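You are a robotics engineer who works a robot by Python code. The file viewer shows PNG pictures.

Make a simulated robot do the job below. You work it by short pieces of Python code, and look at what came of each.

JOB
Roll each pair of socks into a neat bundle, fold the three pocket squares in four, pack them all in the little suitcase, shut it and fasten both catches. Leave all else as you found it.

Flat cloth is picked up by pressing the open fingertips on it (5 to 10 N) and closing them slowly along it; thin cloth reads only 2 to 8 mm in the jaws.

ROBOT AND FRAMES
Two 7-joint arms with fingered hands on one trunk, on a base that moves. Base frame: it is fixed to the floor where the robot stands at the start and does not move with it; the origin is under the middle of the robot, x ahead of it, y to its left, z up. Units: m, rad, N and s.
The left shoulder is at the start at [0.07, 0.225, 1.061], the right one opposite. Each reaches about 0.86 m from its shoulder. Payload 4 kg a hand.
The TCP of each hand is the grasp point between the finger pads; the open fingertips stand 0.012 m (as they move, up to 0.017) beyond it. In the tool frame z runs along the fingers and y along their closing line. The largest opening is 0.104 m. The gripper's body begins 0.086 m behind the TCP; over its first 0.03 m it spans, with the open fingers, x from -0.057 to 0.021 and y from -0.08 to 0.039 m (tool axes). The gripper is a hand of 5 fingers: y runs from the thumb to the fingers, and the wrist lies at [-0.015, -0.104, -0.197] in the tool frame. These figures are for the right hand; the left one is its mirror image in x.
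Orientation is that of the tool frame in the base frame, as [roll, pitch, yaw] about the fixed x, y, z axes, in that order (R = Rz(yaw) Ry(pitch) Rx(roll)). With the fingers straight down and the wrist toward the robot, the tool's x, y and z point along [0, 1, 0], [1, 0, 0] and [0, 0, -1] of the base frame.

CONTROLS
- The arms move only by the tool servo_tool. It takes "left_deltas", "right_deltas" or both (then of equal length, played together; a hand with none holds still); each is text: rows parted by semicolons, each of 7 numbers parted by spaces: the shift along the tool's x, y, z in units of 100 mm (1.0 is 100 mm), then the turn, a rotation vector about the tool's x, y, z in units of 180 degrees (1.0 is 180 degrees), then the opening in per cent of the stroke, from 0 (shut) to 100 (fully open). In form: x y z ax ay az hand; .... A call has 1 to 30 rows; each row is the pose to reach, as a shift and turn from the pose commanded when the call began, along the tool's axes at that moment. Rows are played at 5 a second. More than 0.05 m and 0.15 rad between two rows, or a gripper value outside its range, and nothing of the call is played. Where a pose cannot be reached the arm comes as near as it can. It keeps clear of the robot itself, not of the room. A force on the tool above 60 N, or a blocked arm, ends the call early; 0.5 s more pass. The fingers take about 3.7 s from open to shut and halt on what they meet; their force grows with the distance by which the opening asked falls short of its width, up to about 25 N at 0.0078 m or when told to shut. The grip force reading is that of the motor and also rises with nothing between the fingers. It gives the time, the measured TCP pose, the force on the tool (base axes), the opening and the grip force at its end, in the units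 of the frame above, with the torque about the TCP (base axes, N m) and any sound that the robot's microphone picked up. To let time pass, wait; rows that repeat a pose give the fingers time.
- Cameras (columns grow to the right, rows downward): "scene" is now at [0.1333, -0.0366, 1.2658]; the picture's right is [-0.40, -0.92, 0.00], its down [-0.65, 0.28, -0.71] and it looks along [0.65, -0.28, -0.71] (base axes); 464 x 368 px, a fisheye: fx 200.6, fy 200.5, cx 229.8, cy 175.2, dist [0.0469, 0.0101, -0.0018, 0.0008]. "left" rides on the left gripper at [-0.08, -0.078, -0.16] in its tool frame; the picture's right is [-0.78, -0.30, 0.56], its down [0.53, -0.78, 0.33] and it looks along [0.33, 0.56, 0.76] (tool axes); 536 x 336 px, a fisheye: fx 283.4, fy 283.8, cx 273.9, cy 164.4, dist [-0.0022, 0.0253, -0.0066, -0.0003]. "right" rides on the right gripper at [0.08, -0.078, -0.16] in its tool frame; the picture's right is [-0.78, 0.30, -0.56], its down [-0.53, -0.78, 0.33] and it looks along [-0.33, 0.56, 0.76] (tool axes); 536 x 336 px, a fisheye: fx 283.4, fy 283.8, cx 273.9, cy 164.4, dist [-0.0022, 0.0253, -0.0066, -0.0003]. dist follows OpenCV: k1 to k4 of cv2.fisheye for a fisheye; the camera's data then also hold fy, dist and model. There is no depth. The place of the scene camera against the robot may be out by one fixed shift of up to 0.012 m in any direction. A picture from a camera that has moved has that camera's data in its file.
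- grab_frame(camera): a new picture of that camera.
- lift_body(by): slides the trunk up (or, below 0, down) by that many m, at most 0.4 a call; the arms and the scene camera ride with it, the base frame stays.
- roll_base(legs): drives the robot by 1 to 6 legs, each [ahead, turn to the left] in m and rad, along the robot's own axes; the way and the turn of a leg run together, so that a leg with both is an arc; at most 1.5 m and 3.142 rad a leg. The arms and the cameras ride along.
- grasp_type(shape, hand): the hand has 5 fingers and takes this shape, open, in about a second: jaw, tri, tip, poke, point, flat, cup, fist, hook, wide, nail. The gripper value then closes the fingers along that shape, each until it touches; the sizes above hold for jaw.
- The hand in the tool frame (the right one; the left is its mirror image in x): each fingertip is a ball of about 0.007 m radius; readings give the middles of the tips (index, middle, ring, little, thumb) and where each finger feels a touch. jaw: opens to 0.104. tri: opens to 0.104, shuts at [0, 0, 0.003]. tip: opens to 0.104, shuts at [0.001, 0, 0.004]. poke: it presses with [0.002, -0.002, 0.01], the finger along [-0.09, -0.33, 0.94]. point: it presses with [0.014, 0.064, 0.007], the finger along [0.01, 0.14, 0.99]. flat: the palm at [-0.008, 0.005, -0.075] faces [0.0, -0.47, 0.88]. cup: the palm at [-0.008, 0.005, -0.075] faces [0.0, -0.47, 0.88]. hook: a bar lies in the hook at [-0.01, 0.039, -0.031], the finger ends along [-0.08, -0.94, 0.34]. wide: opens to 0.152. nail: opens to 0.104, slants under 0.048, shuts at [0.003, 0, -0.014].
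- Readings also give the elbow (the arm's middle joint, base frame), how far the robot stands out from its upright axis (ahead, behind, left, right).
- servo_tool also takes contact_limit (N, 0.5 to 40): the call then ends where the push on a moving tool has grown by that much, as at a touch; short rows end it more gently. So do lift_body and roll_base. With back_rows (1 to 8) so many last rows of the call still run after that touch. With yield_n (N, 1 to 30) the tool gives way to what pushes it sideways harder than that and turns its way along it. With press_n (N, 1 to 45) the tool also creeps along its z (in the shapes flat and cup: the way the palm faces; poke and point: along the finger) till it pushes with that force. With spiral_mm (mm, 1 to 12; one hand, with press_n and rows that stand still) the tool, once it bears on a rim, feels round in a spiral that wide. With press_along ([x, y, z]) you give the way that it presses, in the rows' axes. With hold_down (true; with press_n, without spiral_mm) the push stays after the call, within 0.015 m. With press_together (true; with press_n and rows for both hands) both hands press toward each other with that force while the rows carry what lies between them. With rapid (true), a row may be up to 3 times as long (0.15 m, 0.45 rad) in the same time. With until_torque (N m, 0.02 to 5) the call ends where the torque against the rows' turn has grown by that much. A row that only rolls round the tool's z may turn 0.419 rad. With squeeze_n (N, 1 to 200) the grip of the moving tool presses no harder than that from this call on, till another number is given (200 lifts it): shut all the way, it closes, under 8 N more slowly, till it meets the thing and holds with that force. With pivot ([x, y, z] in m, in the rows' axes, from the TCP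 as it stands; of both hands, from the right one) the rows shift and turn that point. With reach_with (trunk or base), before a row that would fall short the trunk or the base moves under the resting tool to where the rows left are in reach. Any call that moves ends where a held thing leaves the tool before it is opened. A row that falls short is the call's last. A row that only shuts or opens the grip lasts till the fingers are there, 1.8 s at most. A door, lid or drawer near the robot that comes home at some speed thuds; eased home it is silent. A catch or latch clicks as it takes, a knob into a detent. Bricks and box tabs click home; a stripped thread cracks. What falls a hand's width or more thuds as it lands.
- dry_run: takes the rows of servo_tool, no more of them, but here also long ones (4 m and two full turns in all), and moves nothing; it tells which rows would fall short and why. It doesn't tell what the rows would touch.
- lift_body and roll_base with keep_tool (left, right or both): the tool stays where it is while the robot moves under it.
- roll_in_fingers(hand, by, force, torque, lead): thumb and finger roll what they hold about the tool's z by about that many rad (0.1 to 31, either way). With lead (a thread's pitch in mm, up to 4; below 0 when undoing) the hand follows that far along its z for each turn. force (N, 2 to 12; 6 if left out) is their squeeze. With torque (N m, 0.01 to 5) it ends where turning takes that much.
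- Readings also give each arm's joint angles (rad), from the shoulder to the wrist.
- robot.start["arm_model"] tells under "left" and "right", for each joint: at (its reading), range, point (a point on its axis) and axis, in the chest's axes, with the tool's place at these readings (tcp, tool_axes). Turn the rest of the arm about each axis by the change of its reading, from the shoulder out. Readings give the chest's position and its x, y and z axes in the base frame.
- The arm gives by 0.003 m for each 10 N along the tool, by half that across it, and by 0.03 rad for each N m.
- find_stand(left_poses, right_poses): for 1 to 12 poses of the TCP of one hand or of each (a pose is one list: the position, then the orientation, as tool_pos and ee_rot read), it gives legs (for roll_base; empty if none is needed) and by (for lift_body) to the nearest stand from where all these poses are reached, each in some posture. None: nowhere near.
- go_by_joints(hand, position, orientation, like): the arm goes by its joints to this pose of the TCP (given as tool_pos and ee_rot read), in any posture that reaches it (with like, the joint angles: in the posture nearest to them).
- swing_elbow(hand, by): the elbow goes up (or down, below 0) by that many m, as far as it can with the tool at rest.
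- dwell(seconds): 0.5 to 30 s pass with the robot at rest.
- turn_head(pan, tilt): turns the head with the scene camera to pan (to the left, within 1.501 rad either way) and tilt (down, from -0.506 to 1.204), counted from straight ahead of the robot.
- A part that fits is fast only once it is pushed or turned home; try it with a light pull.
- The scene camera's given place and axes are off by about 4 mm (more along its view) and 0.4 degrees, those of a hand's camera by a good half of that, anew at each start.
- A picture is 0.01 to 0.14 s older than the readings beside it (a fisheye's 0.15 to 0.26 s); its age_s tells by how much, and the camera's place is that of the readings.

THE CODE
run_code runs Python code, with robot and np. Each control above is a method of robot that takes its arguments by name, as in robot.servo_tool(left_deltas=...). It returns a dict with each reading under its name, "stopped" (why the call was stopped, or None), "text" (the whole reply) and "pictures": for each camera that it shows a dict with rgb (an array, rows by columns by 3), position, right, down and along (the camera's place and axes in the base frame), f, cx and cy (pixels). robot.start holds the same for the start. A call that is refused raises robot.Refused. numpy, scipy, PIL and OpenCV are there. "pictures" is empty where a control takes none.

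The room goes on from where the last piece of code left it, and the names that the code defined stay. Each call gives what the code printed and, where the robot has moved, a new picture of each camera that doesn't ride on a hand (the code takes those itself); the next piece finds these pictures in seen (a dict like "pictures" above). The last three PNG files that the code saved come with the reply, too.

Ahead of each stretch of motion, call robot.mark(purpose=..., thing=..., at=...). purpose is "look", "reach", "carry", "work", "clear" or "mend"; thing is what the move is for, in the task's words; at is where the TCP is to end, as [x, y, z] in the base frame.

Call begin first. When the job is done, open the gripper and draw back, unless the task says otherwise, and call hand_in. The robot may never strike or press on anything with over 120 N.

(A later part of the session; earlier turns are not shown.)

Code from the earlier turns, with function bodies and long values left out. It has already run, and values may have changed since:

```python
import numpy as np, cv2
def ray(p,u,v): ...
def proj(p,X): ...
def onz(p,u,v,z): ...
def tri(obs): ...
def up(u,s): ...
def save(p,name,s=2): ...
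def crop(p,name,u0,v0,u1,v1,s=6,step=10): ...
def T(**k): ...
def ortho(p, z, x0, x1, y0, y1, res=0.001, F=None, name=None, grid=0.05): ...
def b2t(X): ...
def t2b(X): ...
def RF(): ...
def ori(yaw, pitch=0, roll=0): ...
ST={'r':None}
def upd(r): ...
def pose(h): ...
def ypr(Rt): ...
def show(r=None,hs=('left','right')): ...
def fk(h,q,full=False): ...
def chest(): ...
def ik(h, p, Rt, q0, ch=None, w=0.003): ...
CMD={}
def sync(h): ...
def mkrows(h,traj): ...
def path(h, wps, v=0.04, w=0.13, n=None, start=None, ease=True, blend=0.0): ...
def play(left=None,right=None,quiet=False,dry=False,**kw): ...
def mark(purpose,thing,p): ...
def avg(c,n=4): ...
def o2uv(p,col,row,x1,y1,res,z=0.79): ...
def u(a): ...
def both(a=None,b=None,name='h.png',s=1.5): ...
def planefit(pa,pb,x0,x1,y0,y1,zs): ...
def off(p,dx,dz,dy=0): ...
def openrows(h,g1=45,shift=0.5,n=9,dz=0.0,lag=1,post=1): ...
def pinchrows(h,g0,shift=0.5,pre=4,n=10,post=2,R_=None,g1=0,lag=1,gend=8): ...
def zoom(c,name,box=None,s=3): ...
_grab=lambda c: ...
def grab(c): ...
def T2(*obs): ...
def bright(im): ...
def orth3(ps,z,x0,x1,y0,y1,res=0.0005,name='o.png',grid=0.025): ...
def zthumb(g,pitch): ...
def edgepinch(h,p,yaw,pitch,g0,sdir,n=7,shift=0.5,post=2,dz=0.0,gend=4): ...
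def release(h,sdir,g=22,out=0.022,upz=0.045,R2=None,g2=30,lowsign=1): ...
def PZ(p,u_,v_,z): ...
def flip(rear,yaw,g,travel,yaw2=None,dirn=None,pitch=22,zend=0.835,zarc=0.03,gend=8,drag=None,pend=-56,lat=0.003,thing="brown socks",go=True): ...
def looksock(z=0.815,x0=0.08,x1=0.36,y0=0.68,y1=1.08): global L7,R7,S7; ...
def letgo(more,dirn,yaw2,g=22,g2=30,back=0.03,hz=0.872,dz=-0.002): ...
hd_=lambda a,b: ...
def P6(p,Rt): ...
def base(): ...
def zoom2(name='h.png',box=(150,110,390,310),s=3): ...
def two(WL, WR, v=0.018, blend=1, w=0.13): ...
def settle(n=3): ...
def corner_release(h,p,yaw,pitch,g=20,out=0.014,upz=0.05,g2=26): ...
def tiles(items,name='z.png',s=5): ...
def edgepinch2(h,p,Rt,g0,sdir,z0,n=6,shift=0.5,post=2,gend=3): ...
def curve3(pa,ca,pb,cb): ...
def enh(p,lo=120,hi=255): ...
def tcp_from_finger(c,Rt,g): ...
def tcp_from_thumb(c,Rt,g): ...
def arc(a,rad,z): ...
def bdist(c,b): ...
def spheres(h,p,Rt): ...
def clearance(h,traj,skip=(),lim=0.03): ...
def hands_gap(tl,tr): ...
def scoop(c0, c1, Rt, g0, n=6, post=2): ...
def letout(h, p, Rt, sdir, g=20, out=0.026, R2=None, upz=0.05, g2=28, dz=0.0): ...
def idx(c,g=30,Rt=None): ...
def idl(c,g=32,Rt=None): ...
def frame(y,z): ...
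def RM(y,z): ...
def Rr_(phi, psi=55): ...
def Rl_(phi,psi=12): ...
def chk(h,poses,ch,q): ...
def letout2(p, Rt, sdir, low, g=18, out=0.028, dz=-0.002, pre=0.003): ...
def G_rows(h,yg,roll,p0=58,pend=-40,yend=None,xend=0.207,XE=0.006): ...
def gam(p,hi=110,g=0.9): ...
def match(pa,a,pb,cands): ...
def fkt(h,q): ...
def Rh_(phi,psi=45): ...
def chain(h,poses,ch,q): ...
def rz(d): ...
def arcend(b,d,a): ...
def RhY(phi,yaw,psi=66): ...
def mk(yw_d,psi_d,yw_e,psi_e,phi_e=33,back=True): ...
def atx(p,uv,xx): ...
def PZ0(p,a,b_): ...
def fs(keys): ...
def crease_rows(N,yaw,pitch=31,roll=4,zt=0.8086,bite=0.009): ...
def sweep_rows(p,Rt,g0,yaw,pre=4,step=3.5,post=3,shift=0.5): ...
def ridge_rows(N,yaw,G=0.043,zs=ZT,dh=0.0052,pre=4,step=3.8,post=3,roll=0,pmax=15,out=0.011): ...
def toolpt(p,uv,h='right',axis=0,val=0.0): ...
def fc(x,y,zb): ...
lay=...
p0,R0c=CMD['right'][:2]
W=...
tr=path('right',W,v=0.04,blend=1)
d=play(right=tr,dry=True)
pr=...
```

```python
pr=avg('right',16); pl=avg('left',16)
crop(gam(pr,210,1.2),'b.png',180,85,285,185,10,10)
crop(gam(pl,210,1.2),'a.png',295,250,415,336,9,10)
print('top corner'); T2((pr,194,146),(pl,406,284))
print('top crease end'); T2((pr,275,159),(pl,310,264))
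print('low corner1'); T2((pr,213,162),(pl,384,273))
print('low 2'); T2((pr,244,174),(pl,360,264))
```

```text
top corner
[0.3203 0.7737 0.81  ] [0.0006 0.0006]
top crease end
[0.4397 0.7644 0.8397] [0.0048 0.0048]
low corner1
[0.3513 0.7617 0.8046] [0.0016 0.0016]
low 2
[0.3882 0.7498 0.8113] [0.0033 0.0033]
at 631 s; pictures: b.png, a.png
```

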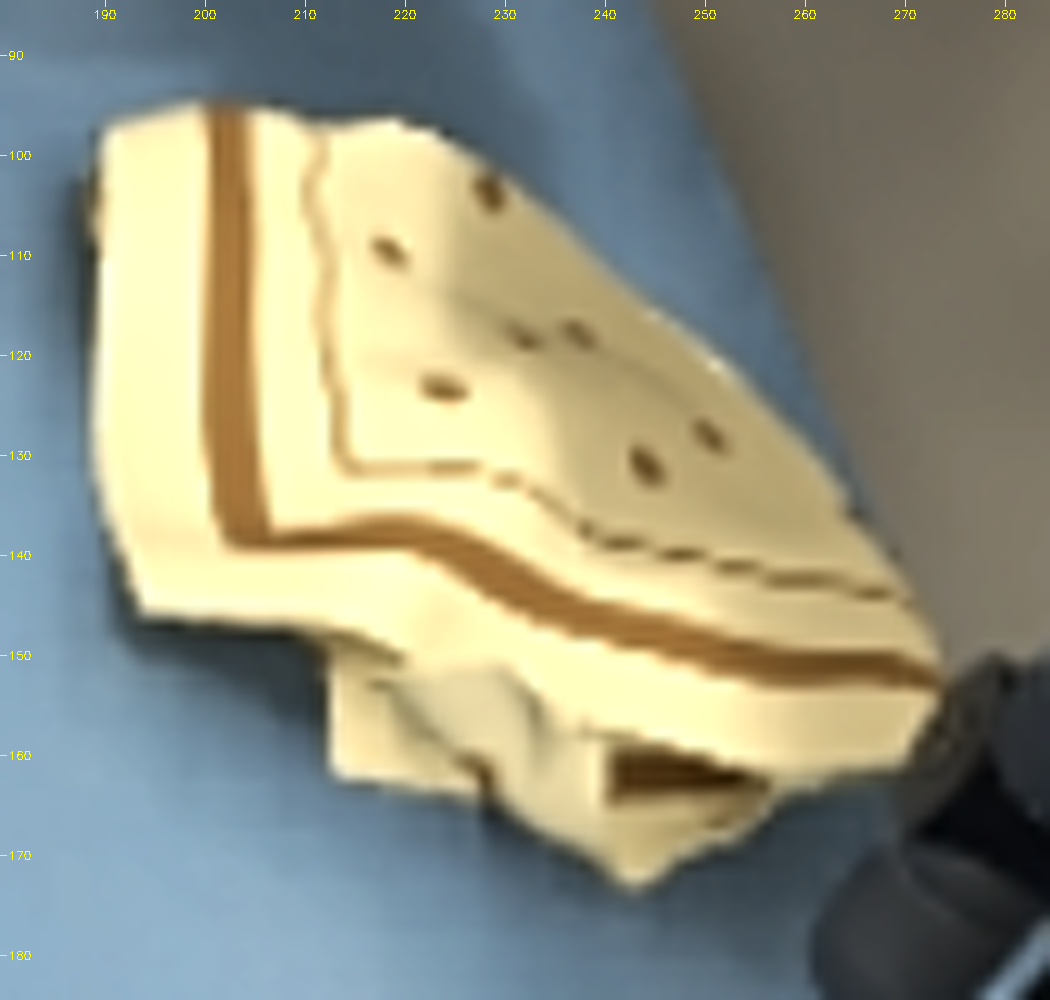

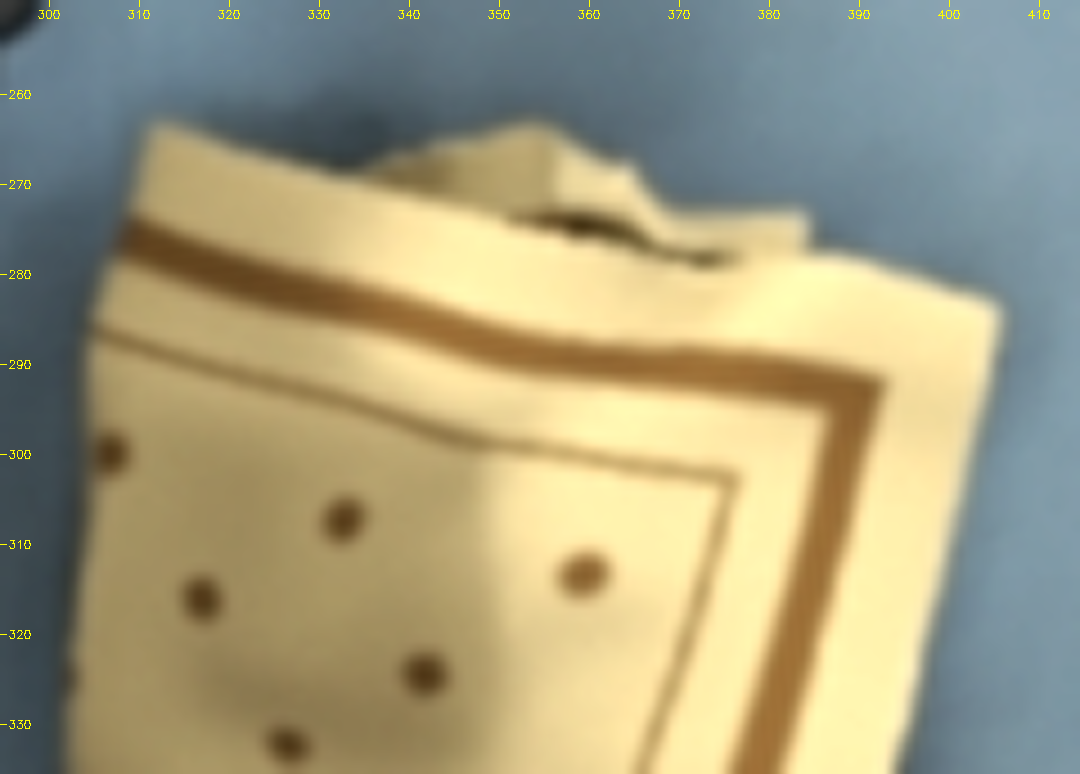

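```python
print('stripe corner'); T2((pr,204,138.3),(pl,390,293.5))
print('thin corner'); T2((pr,214,131.3),(pl,376,302.5))
def match_curve(pa,a,pb,poly):
    best=None
    for i in range(len(poly)-1):
        for s in np.linspace(0,1,40):
            q=np.array(poly[i])*(1-s)+np.array(poly[i+1])*s
            oa,ob=b2t(pa['position']),b2t(pb['position']); da=PZ0(pa,*a)-oa; db=PZ0(pb,*q)-ob
            A=np.array([da,-db]).T; t=np.linalg.lstsq(A,ob-oa,rcond=None)[0]
            Xa,Xb=oa+da*t[0],ob+db*t[1]; e=np.linalg.norm(Xa-Xb)
            if best is None or e<best[0]: best=(e,(Xa+Xb)/2)
    return best[1].round(4),round(best[0],4)
frontR=[(193.5,146),(190,135),(189,125),(189.5,110),(190,97)]
for a in ((404,294),(402,304),(399.5,314),(397,324),(394.5,334)): print('front',match_curve(pl,a,pr,frontR))
rightR=[(193.5,146),(210,147.5),(220,151),(237,157),(256,162)]
for a in ((397,280.5),(388,278.5),(378,278),(365,275),(350,272)): print('right',match_curve(pl,a,pr,rightR))
```

```text
stripe corner
[0.3367 0.7876 0.8145] [0.0018 0.0018]
thin corner
[0.3512 0.8003 0.8207] [0.0015 0.0015]
front (array([0.3228, 0.7856, 0.8049]), np.float64(0.0001))
front (array([0.324 , 0.7982, 0.8025]), np.float64(0.0))
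front (array([0.3254, 0.8109, 0.8019]), np.float64(0.0001))
front (array([0.3261, 0.8235, 0.8033]), np.float64(0.0001))
front (array([0.326 , 0.8359, 0.8075]), np.float64(0.0001))
right (array([0.3313, 0.7703, 0.817 ]), np.float64(0.0002))
right (array([0.3423, 0.7688, 0.8195]), np.float64(0.0))
right (array([0.3554, 0.769 , 0.8189]), np.float64(0.0001))
right (array([0.3728, 0.7666, 0.8204]), np.float64(0.0003))
right (array([0.393 , 0.7647, 0.8228]), np.float64(0.0002))
at 631 s; pictures: none, as the robot has not moved
```

```python
Rg=ori(56,39,0)
def th(x,y,z,g,ge=None): return (tcp_from_thumb(np.array([x,y,z]),Rg,g if ge is None else ge),Rg,g)
W=[th(0.325,0.715,0.835,34),th(0.334,0.750,0.8112,32)]
tr=path('right',W,v=0.022,blend=1)
hands_gap([(*CMD['left'][:2],0)]*len(tr),tr); clearance('right',tr)
d=play(right=tr,dry=True)
if 'every row is in reach' in d['text']:
    mark('mend','cream pocket square',W[-1][0])
    play(right=tr)
    settle()
    ps=avg('scene',6); pr=avg('right',8); pl=avg('left',6)
    crop(gam(pr,210,1.2),'b.png',180,140,330,280,7,10)
    crop(gam(pl,210,1.2),'a.png',295,200,460,336,6,10)
    print(ST['r'].get('right_touch'))
```

```text
gap (np.float64(0.069), 'tcp', 'knL', 6)
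right clear {}
every row is in reach
right fingertips at the last pose, as now bent (base frame): [[0.904, 0.444, 0.839], [0.913, 0.43, 0.839], [0.921, 0.415, 0.842], [0.925, 0.399, 0.853], [0.872, 0.414, 0.806]]
right t=632.8 [0.3445 0.763  0.8267] [55.8 38.8  0. ] F [ 1.8 -4.   4.4] w 0.0334 gf 0.1 elb [0.06 0.34 0.97]
   right_touch [None, None, None, None, [0.0028, -0.0269, 0.0115]]
[None, None, None, None, [0.0028, -0.0269, 0.0115]]
at 633 s; pictures: scene, b.png, a.png
```

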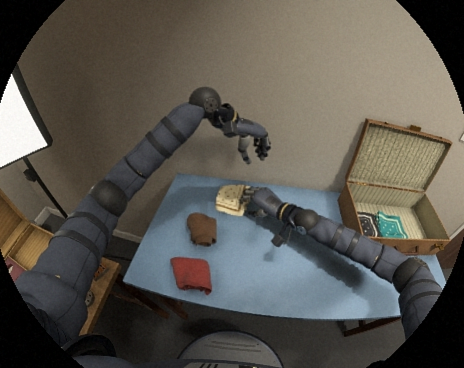

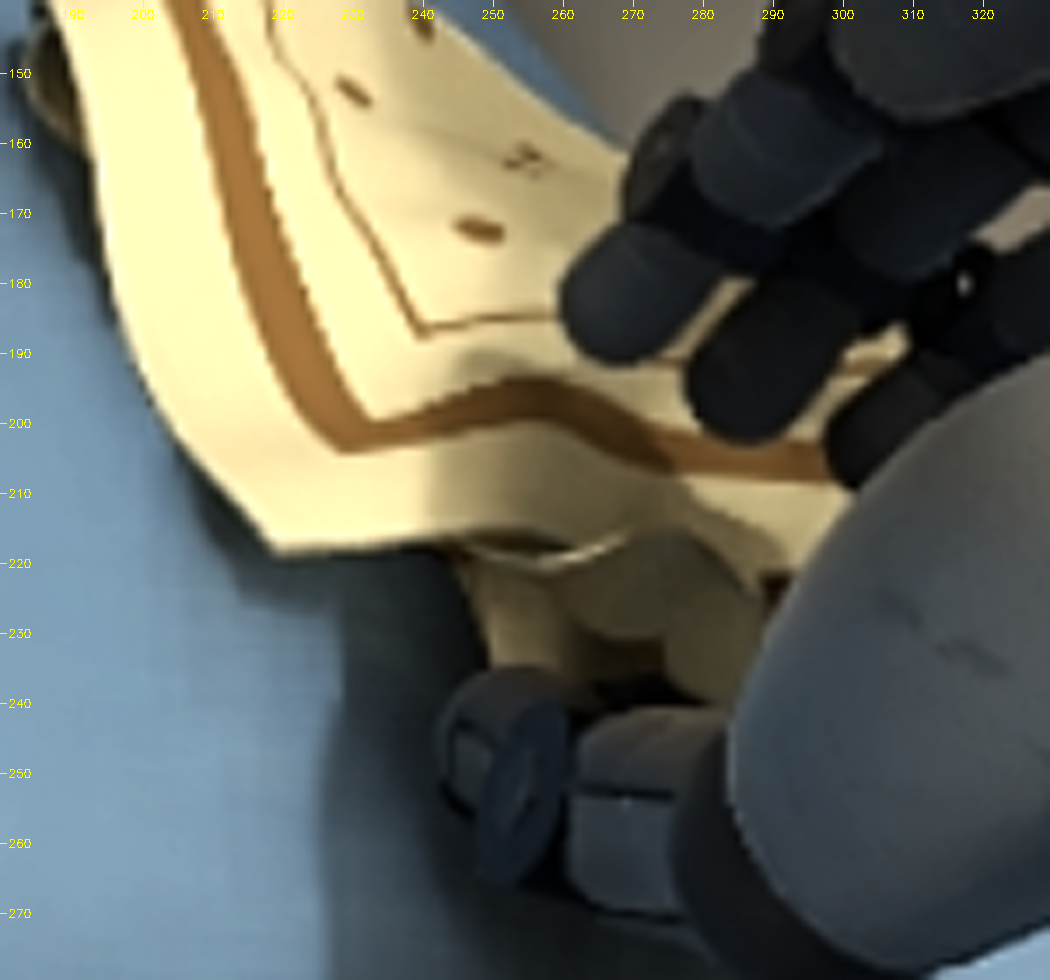

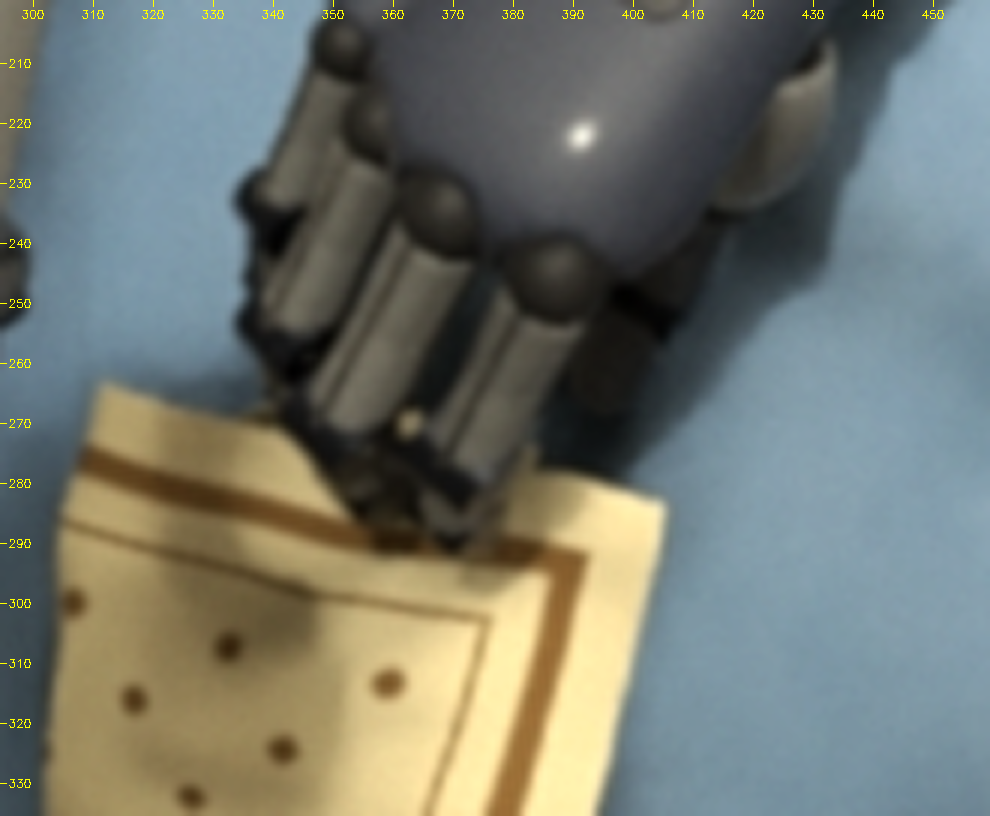

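```python
T2((pr,218.5,218.5),(pl,406,284))
T2((pr,231,202),(pl,390,293.5))
T2((pr,240,187.5),(pl,376,302.5))
rightR=[(218.5,218.5),(230,218),(245,216.5),(256,215.5),(272,215)]
for a in ((401,282),(397,280.5),(392,279),(388,278.3)): print('right',match_curve(pl,a,pr,rightR))
pt_,Rt_=pose('right'); print('thumb',(pt_+Rt_.apply(ST['r']['right_fingertips'][4])).round(4))
```

```text
[0.3201 0.7741 0.8085] [0.0012 0.0012]
[0.3374 0.7877 0.8133] [0.0015 0.0015]
[0.3518 0.8006 0.8188] [0.0016 0.0016]
right (array([0.3265, 0.7715, 0.8137]), np.float64(0.0001))
right (array([0.3311, 0.7702, 0.8164]), np.float64(0.0))
right (array([0.337 , 0.769 , 0.8192]), np.float64(0.0))
right (array([0.3418, 0.7686, 0.8207]), np.float64(0.0))
thumb [0.3345 0.7493 0.8093]
at 633 s; pictures: none, as the robot has not moved
```

```python
tr=[th(0.3365,0.758,0.8120,32),th(0.338,0.767,0.8120,32),th(0.338,0.775,0.8125,31),th(0.337,0.782,0.8145,28,30),th(0.3355,0.786,0.818,24,26),th(0.3345,0.787,0.821,19,22),th(0.3345,0.787,0.823,14,17),th(0.3345,0.787,0.824,9,12),th(0.3345,0.787,0.8245,4,7),th(0.3345,0.787,0.8245,0,3),th(0.3345,0.787,0.8245,0,0),th(0.3345,0.787,0.8245,0,0),th(0.3345,0.787,0.8245,0,0),th(0.3345,0.787,0.8245,0,0)]
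mark('mend','cream pocket square',tr[-1][0])
ST['r'].pop('right_touch',None)
play(right=tr,squeeze_n=12)
settle()
ps=avg('scene',6); pr=avg('right',8); pl=avg('left',6)
crop(gam(pr,210,1.0),'b.png',180,140,330,280,7,10)
crop(gam(pl,210,1.0),'a.png',295,200,460,336,6,10)
```

```text
right t=635.8 [0.3374 0.7894 0.8279] [55.8 38.7  0. ] F [ 2.8 -0.3  2.4] w 0.0 gf 11.8 elb [0.05 0.36 0.94]
at 636 s; pictures: scene, b.png, a.png
```

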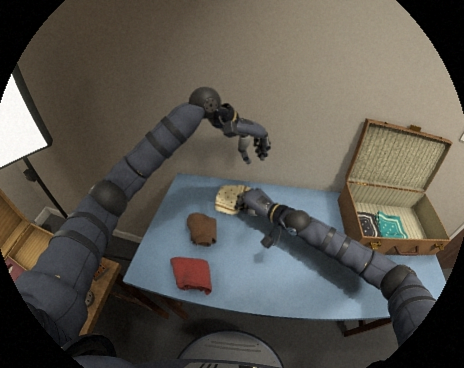

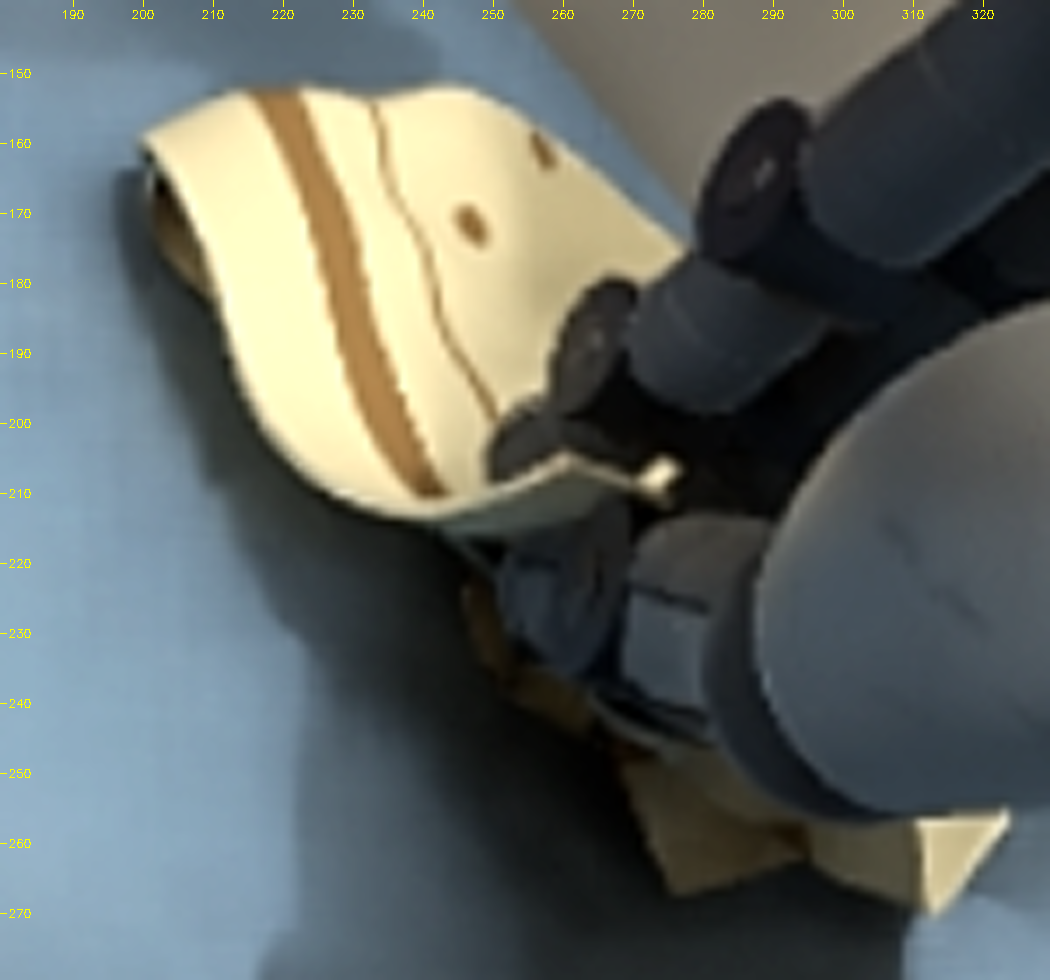

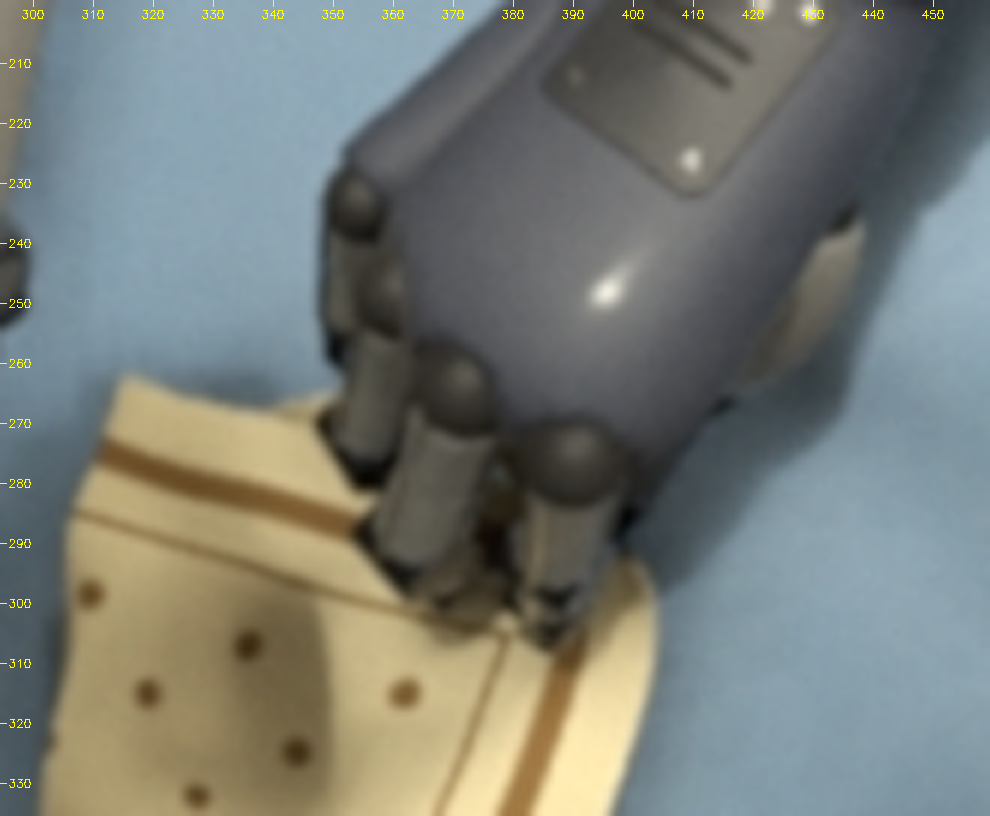

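```python
pR,RR=CMD['right'][:2]; pL,RL=CMD['left'][:2]
WR=[(np.array([0.325,0.76,0.89]),ori(58,32,0),0),(np.array([0.27,0.68,1.03]),ori(75,12,10),0),(np.array([0.16,0.54,1.165]),ori(102,-6,22),0)]
tr=path('right',WR,v=0.026,blend=1)
tr=[(pR,RR,0)]*2+tr
WL=[(np.array([0.36,0.90,1.04]),ori(-58,4,-20),30),(np.array([0.35,0.86,1.02]),ori(-58,0,-45),32),(np.array([0.31,0.72,0.985]),ori(-58,0,-74),32)]
tl=path('left',WL[:1],n=7)+path('left',WL[1:],n=len(tr)-7,start=WL[0],blend=1)
print(len(tr),len(tl))
hands_gap(tl,tr); clearance('left',tl); clearance('right',tr)
chk('left',[(p,R_) for p,R_,g in tl[::5]+[tl[-1]]]+[(np.array([0.22,0.57,0.96]),ori(-60,0,-80))],(*base(),1.14),np.array(ST['r']['left_joint angles']))
chk('right',[(p,R_) for p,R_,g in tr[::5]+[tr[-1]]],(*base(),1.14),np.array(ST['r']['right_joint angles']))
d=play(left=tl,right=tr,dry=True)
```

```text
21 21
gap (np.float64(0.07), 'tcp', 'knL', 0)
left clear {}
right clear {}
left [0.368 0.765 1.02 ] err 0.0 0.0 [ 1.26  0.33 -0.84  1.37  1.33 -1.34 -0.24] [0.11 1.06 1.06]
left [0.361 0.889 1.038] err 0.0 0.0 [ 1.3   0.46 -0.7   1.1   1.61 -1.61 -0.41] [0.1  1.1  1.07]
left [0.354 0.877 1.028] err 0.0 0.0 [ 1.32  0.36 -0.69  0.84  1.7  -1.73 -0.38] [0.11 1.07 1.08]
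left [0.336 0.81  1.007] err 0.0 0.0 [ 1.27  0.2  -0.65  0.64  1.82 -1.77 -0.26] [0.12 1.02 1.06]
left [0.31  0.72  0.985] err 0.0 0.0 [ 1.15  0.05 -0.6   0.59  1.92 -1.7  -0.12] [0.11 0.97 1.02]
left [0.31  0.72  0.985] err 0.0 0.0 [ 1.15  0.05 -0.6   0.59  1.92 -1.7  -0.12] [0.11 0.97 1.02]
left [0.22 0.57 0.96] err 0.0 0.0 [ 0.89 -0.11 -0.69  0.95  1.87 -1.42  0.08] [0.07 0.92 0.95]
right [0.337 0.791 0.832] err 0.0 0.0 [ 0.8   0.54 -1.18  1.61  0.84 -0.21  0.09] [0.05 0.36 0.94]
right [0.317 0.749 0.91 ] err 0.0 0.0 [ 1.02  0.69 -1.18  1.79  1.21 -0.52 -0.03] [0.07 0.32 1.01]
right [0.276 0.688 1.015] err 0.0 0.0 [ 1.25  0.73 -1.02  1.72  1.79 -1.13 -0.32] [0.09 0.31 1.07]
right [0.216 0.611 1.096] err 0.0 0.0 [ 1.45  0.76 -0.96  1.63  2.09 -1.62 -0.39] [0.09 0.3  1.12]
right [0.16  0.54  1.165] err 0.0 0.0 [ 1.64  0.78 -0.99  1.56  2.33 -1.99 -0.4 ] [0.09 0.3  1.17]
right [0.16  0.54  1.165] err 0.0 0.0 [ 1.64  0.78 -0.99  1.56  2.34 -1.99 -0.4 ] [0.09 0.3  1.17]
every row is in reach
left fingertips at the last pose, as now bent (base frame): [[0.838, 0.377, 0.991], [0.843, 0.378, 0.974], [0.851, 0.379, 0.959], [0.867, 0.381, 0.948], [0.832, 0.418, 0.985]]
right fingertips at the last pose, as now bent (base frame): [[0.632, 0.284, 1.161], [0.647, 0.28, 1.155], [0.664, 0.275, 1.152], [0.683, 0.274, 1.157], [0.637, 0.273, 1.159]]
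at 636 s; pictures: scene
```

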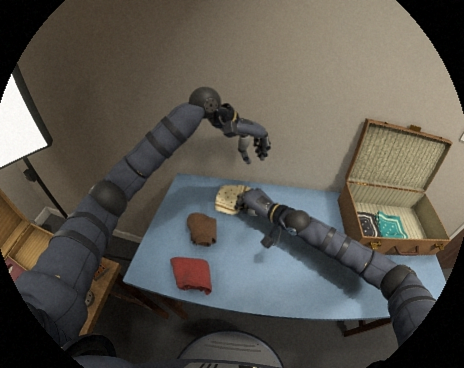

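```python
mark('mend','cream pocket square',WR[-1][0])
play(left=tl,right=tr)
settle()
ps=avg('scene',6); pr=avg('right',8); pl=avg('left',6)
both(pl,pr)
crop(gam(ps,210),'a.png',270,120,380,270,6,10)
```

```text
left t=640.7 [0.3083 0.7199 0.9855] [-57.8  -0.1 -74.1] F [2.4 0.  2.5] w 0.0323 gf 0.2 elb [0.11 0.98 1.02]
right t=640.7 [0.1618 0.5401 1.1629] [101.7  -6.   22. ] F [ 0.5  0.3 -0.2] w 0.0 gf 12.3 elb [0.08 0.29 1.18]
at 642 s; pictures: scene, h.png, a.png
```

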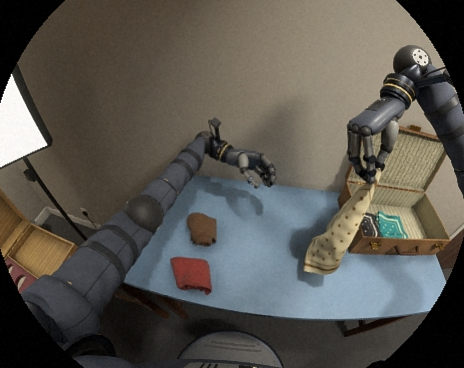

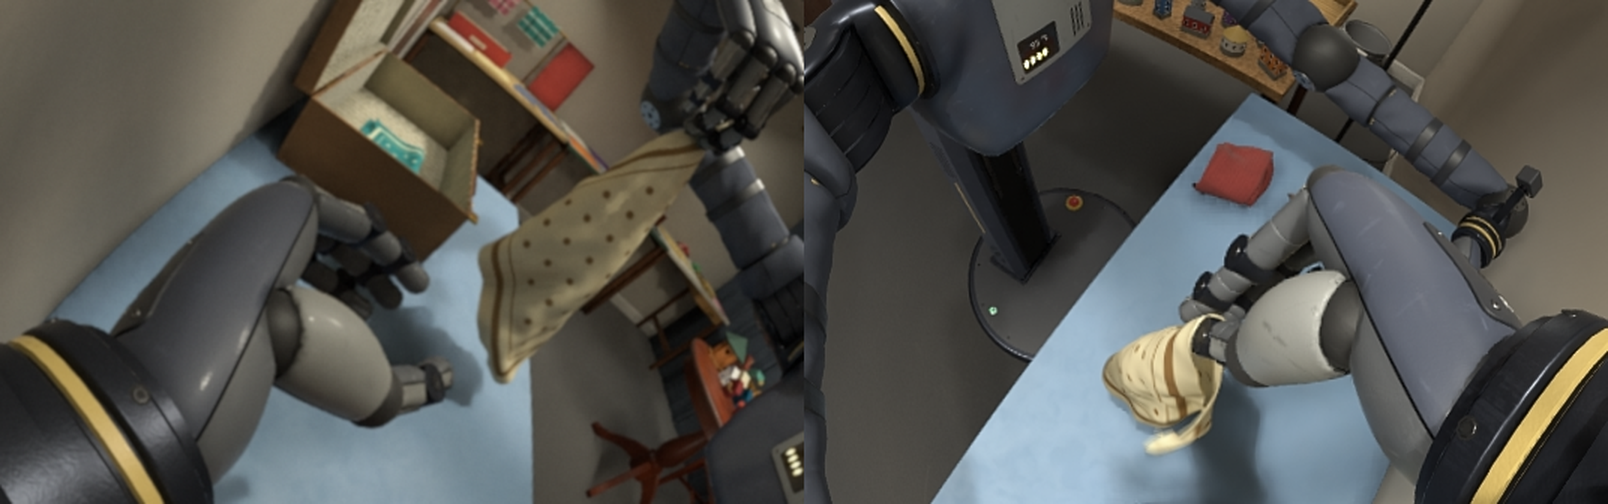

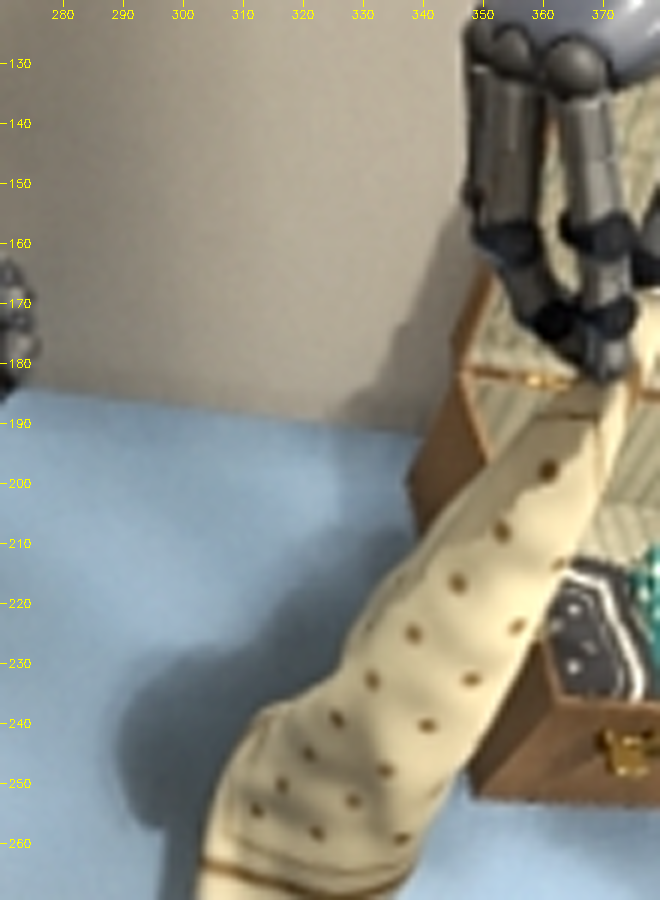

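```python
for pt,Rt in [(np.array([0.13,0.58,1.16]),ori(108,26,30)),(np.array([0.13,0.60,1.16]),ori(104,26,28)),(np.array([0.12,0.62,1.155]),ori(100,25,26))]:
    tr=path('right',[(pt,Rt,0)],v=0.02,w=0.12)
    d=play(right=tr,dry=True)
    if 'every row is in reach' in d['text']: break
hands_gap([(*CMD['left'][:2],0)]*len(tr),tr)
if 'every row is in reach' in d['text']:
    mark('mend','cream pocket square',pt)
    play(right=tr)
    settle()
    ps=avg('scene',6); pr=avg('right',8); pl=avg('left',6)
    both(pl,pr)
    crop(gam(ps,210),'a.png',250,140,380,300,6,10)
```

```text
every row is in reach
right fingertips at the last pose, as now bent (base frame): [[0.618, 0.331, 1.159], [0.632, 0.335, 1.151], [0.649, 0.333, 1.145], [0.668, 0.332, 1.148], [0.625, 0.324, 1.152]]
gap (np.float64(0.227), 'tcp', 'tcp', 5)
right t=645.7 [0.1319 0.5802 1.1571] [107.9  26.   30.2] F [ 0.9 -1.4  1.4] w 0.0 gf 12.3 elb [0.08 0.28 1.12]
at 647 s; pictures: scene, h.png, a.png
```

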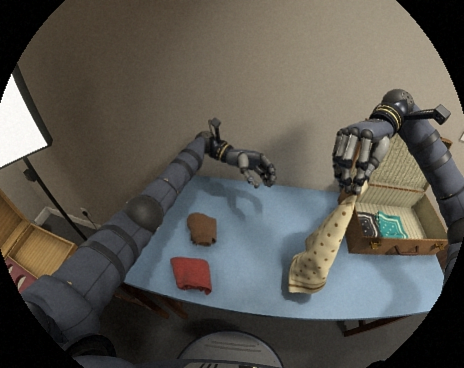

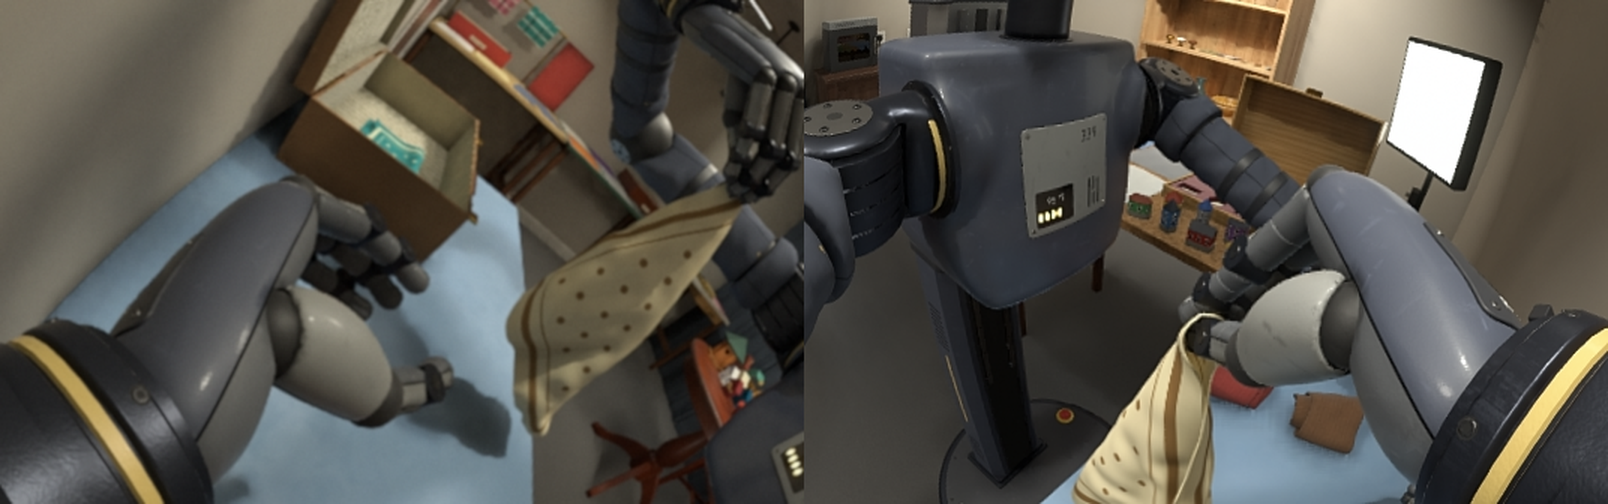

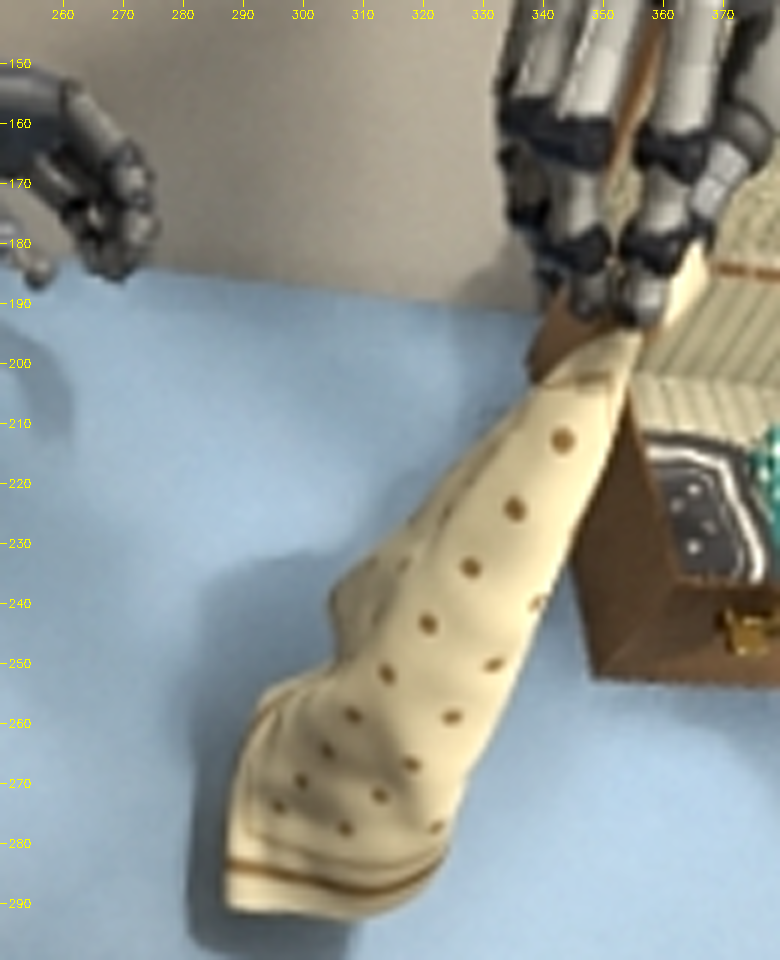

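```python
for pt,Rt in [(np.array([0.10,0.62,1.16]),ori(108,15,56)),(np.array([0.09,0.64,1.16]),ori(102,15,55)),(np.array([0.08,0.66,1.155]),ori(95,15,54)),(np.array([0.07,0.68,1.15]),ori(90,15,52))]:
    tr=path('right',[(pt,Rt,0)],v=0.02,w=0.12)
    d=play(right=tr,dry=True)
    if 'every row is in reach' in d['text']: break
print(pt,ypr(Rt))
hands_gap([(*CMD['left'][:2],0)]*len(tr),tr)
if 'every row is in reach' in d['text']:
    mark('mend','cream pocket square',pt)
    play(right=tr)
    settle()
    ps=avg('scene',6); pr=avg('right',8); pl=avg('left',6)
    both(pl,pr)
    crop(gam(ps,210),'a.png',240,150,370,320,6,10)
```

```text
every row is in reach
right fingertips at the last pose, as now bent (base frame): [[0.604, 0.378, 1.161], [0.613, 0.383, 1.147], [0.627, 0.381, 1.135], [0.645, 0.383, 1.13], [0.609, 0.371, 1.153]]
[0.1  0.62 1.16] [108.  15.  56.]
gap (np.float64(0.189), 'tcp', 'knL', 5)
right t=650.1 [0.1021 0.6202 1.1577] [107.7  15.1  56.5] F [-0.3 -1.7  0.1] w 0.0 gf 12.2 elb [0.11 0.33 1.12]
at 652 s; pictures: scene, h.png, a.png
```

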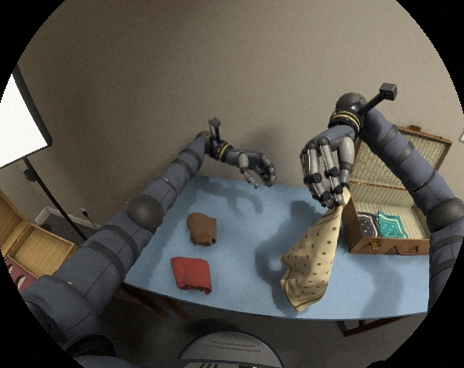

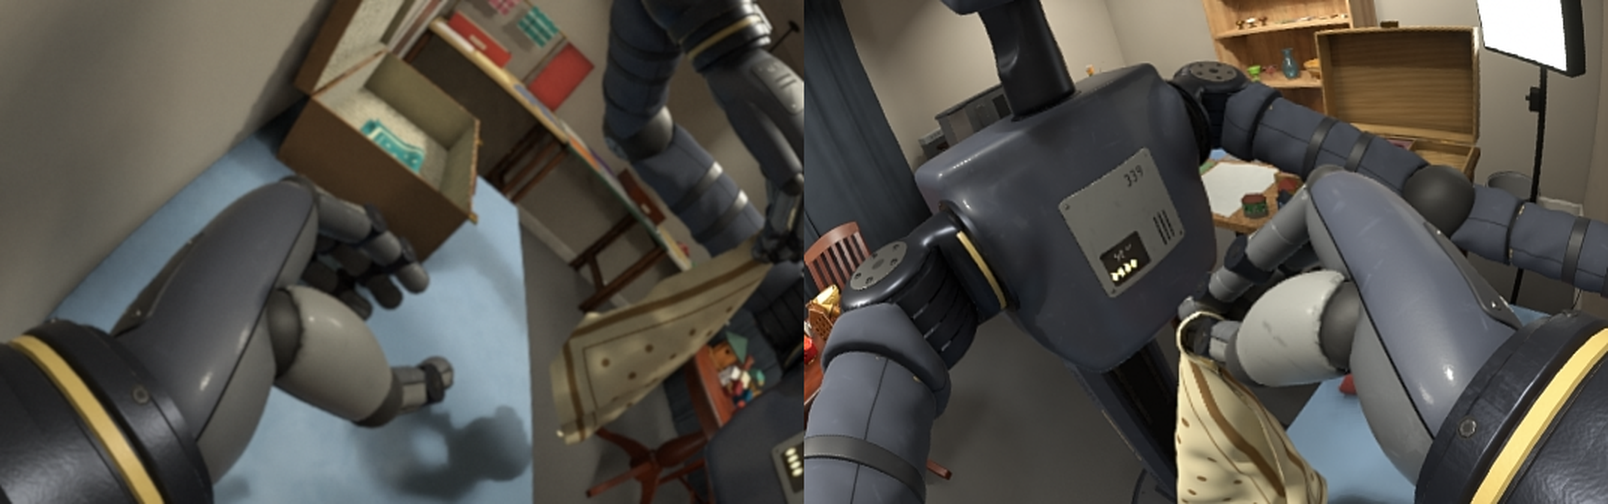

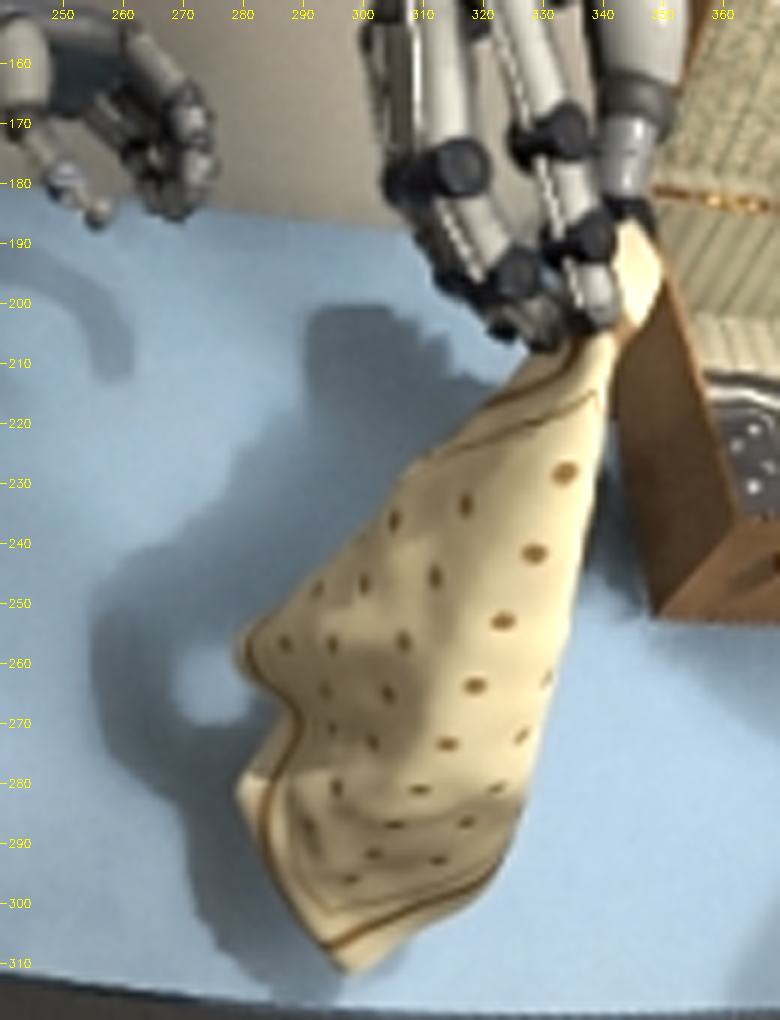

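```python
pl=avg('left',12)
crop(gam(pl,170),'b.png',350,150,530,305,6,10)
pr=avg('right',8)
crop(gam(pr,210),'c.png',230,190,370,336,6,10)
```

```text
at 652 s; pictures: b.png, c.png
```

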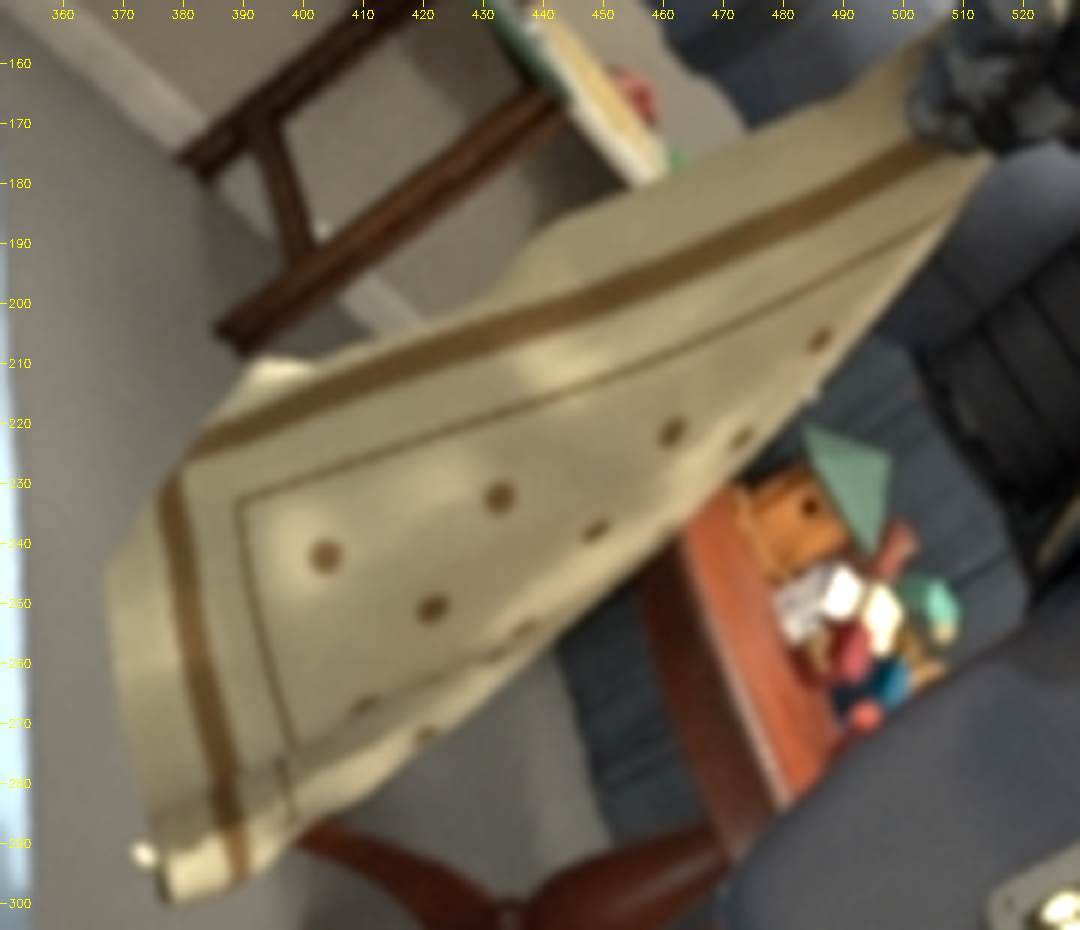

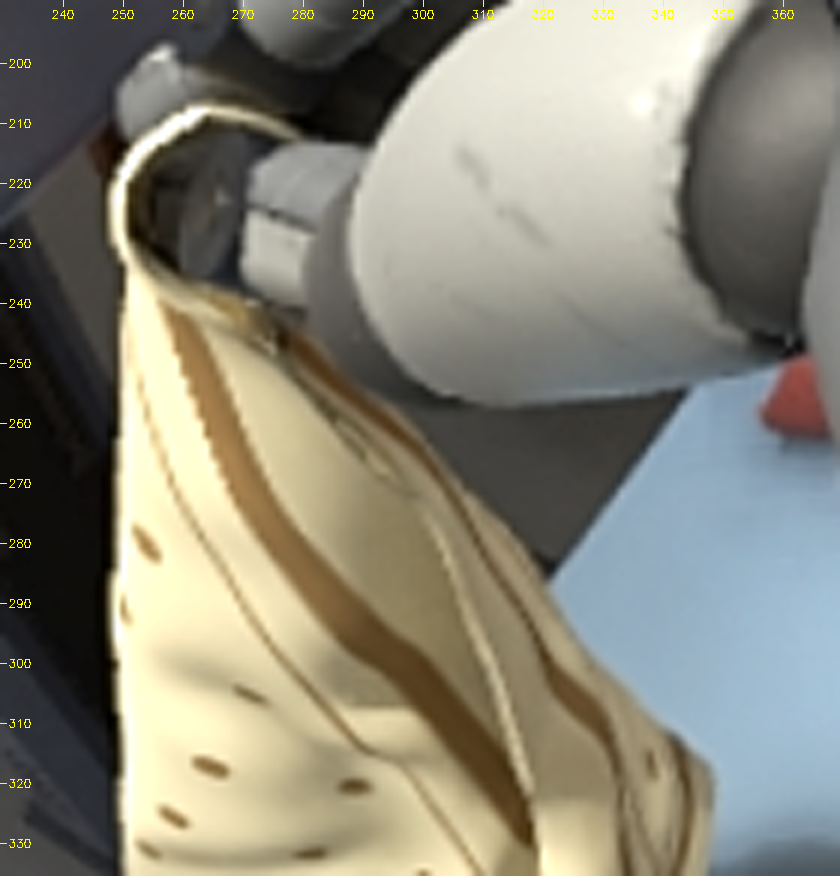

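```python
for pt,Rt in [(np.array([0.11,0.57,1.16]),ori(104,-32,48)),(np.array([0.10,0.59,1.155]),ori(96,-30,46)),(np.array([0.10,0.60,1.15]),ori(85,-30,45))]:
    tr=path('right',[(pt,Rt,0)],v=0.02,w=0.12)
    d=play(right=tr,dry=True)
    if 'every row is in reach' in d['text']: break
print(pt,ypr(Rt))
hands_gap([(*CMD['left'][:2],0)]*len(tr),tr)
if 'every row is in reach' in d['text']:
    mark('mend','cream pocket square',pt)
    play(right=tr)
    settle()
    ps=avg('scene',6); pr=avg('right',8); pl=avg('left',6)
    both(gam(pl,200),gam(pr,200))
    crop(gam(ps,210),'a.png',250,140,380,310,6,10)
```

```text
every row is in reach
right fingertips at the last pose, as now bent (base frame): [[0.596, 0.33, 1.158], [0.606, 0.322, 1.146], [0.62, 0.312, 1.14], [0.638, 0.309, 1.137], [0.601, 0.319, 1.158]]
[0.11 0.57 1.16] [104. -32.  48.]
gap (np.float64(0.189), 'tcp', 'knL', 0)
right t=654.1 [0.1114 0.5703 1.1574] [104.1 -32.   48.2] F [-1.5  1.8 -0.4] w 0.0 gf 12.2 elb [0.1  0.33 1.24]
at 656 s; pictures: scene, h.png, a.png
```

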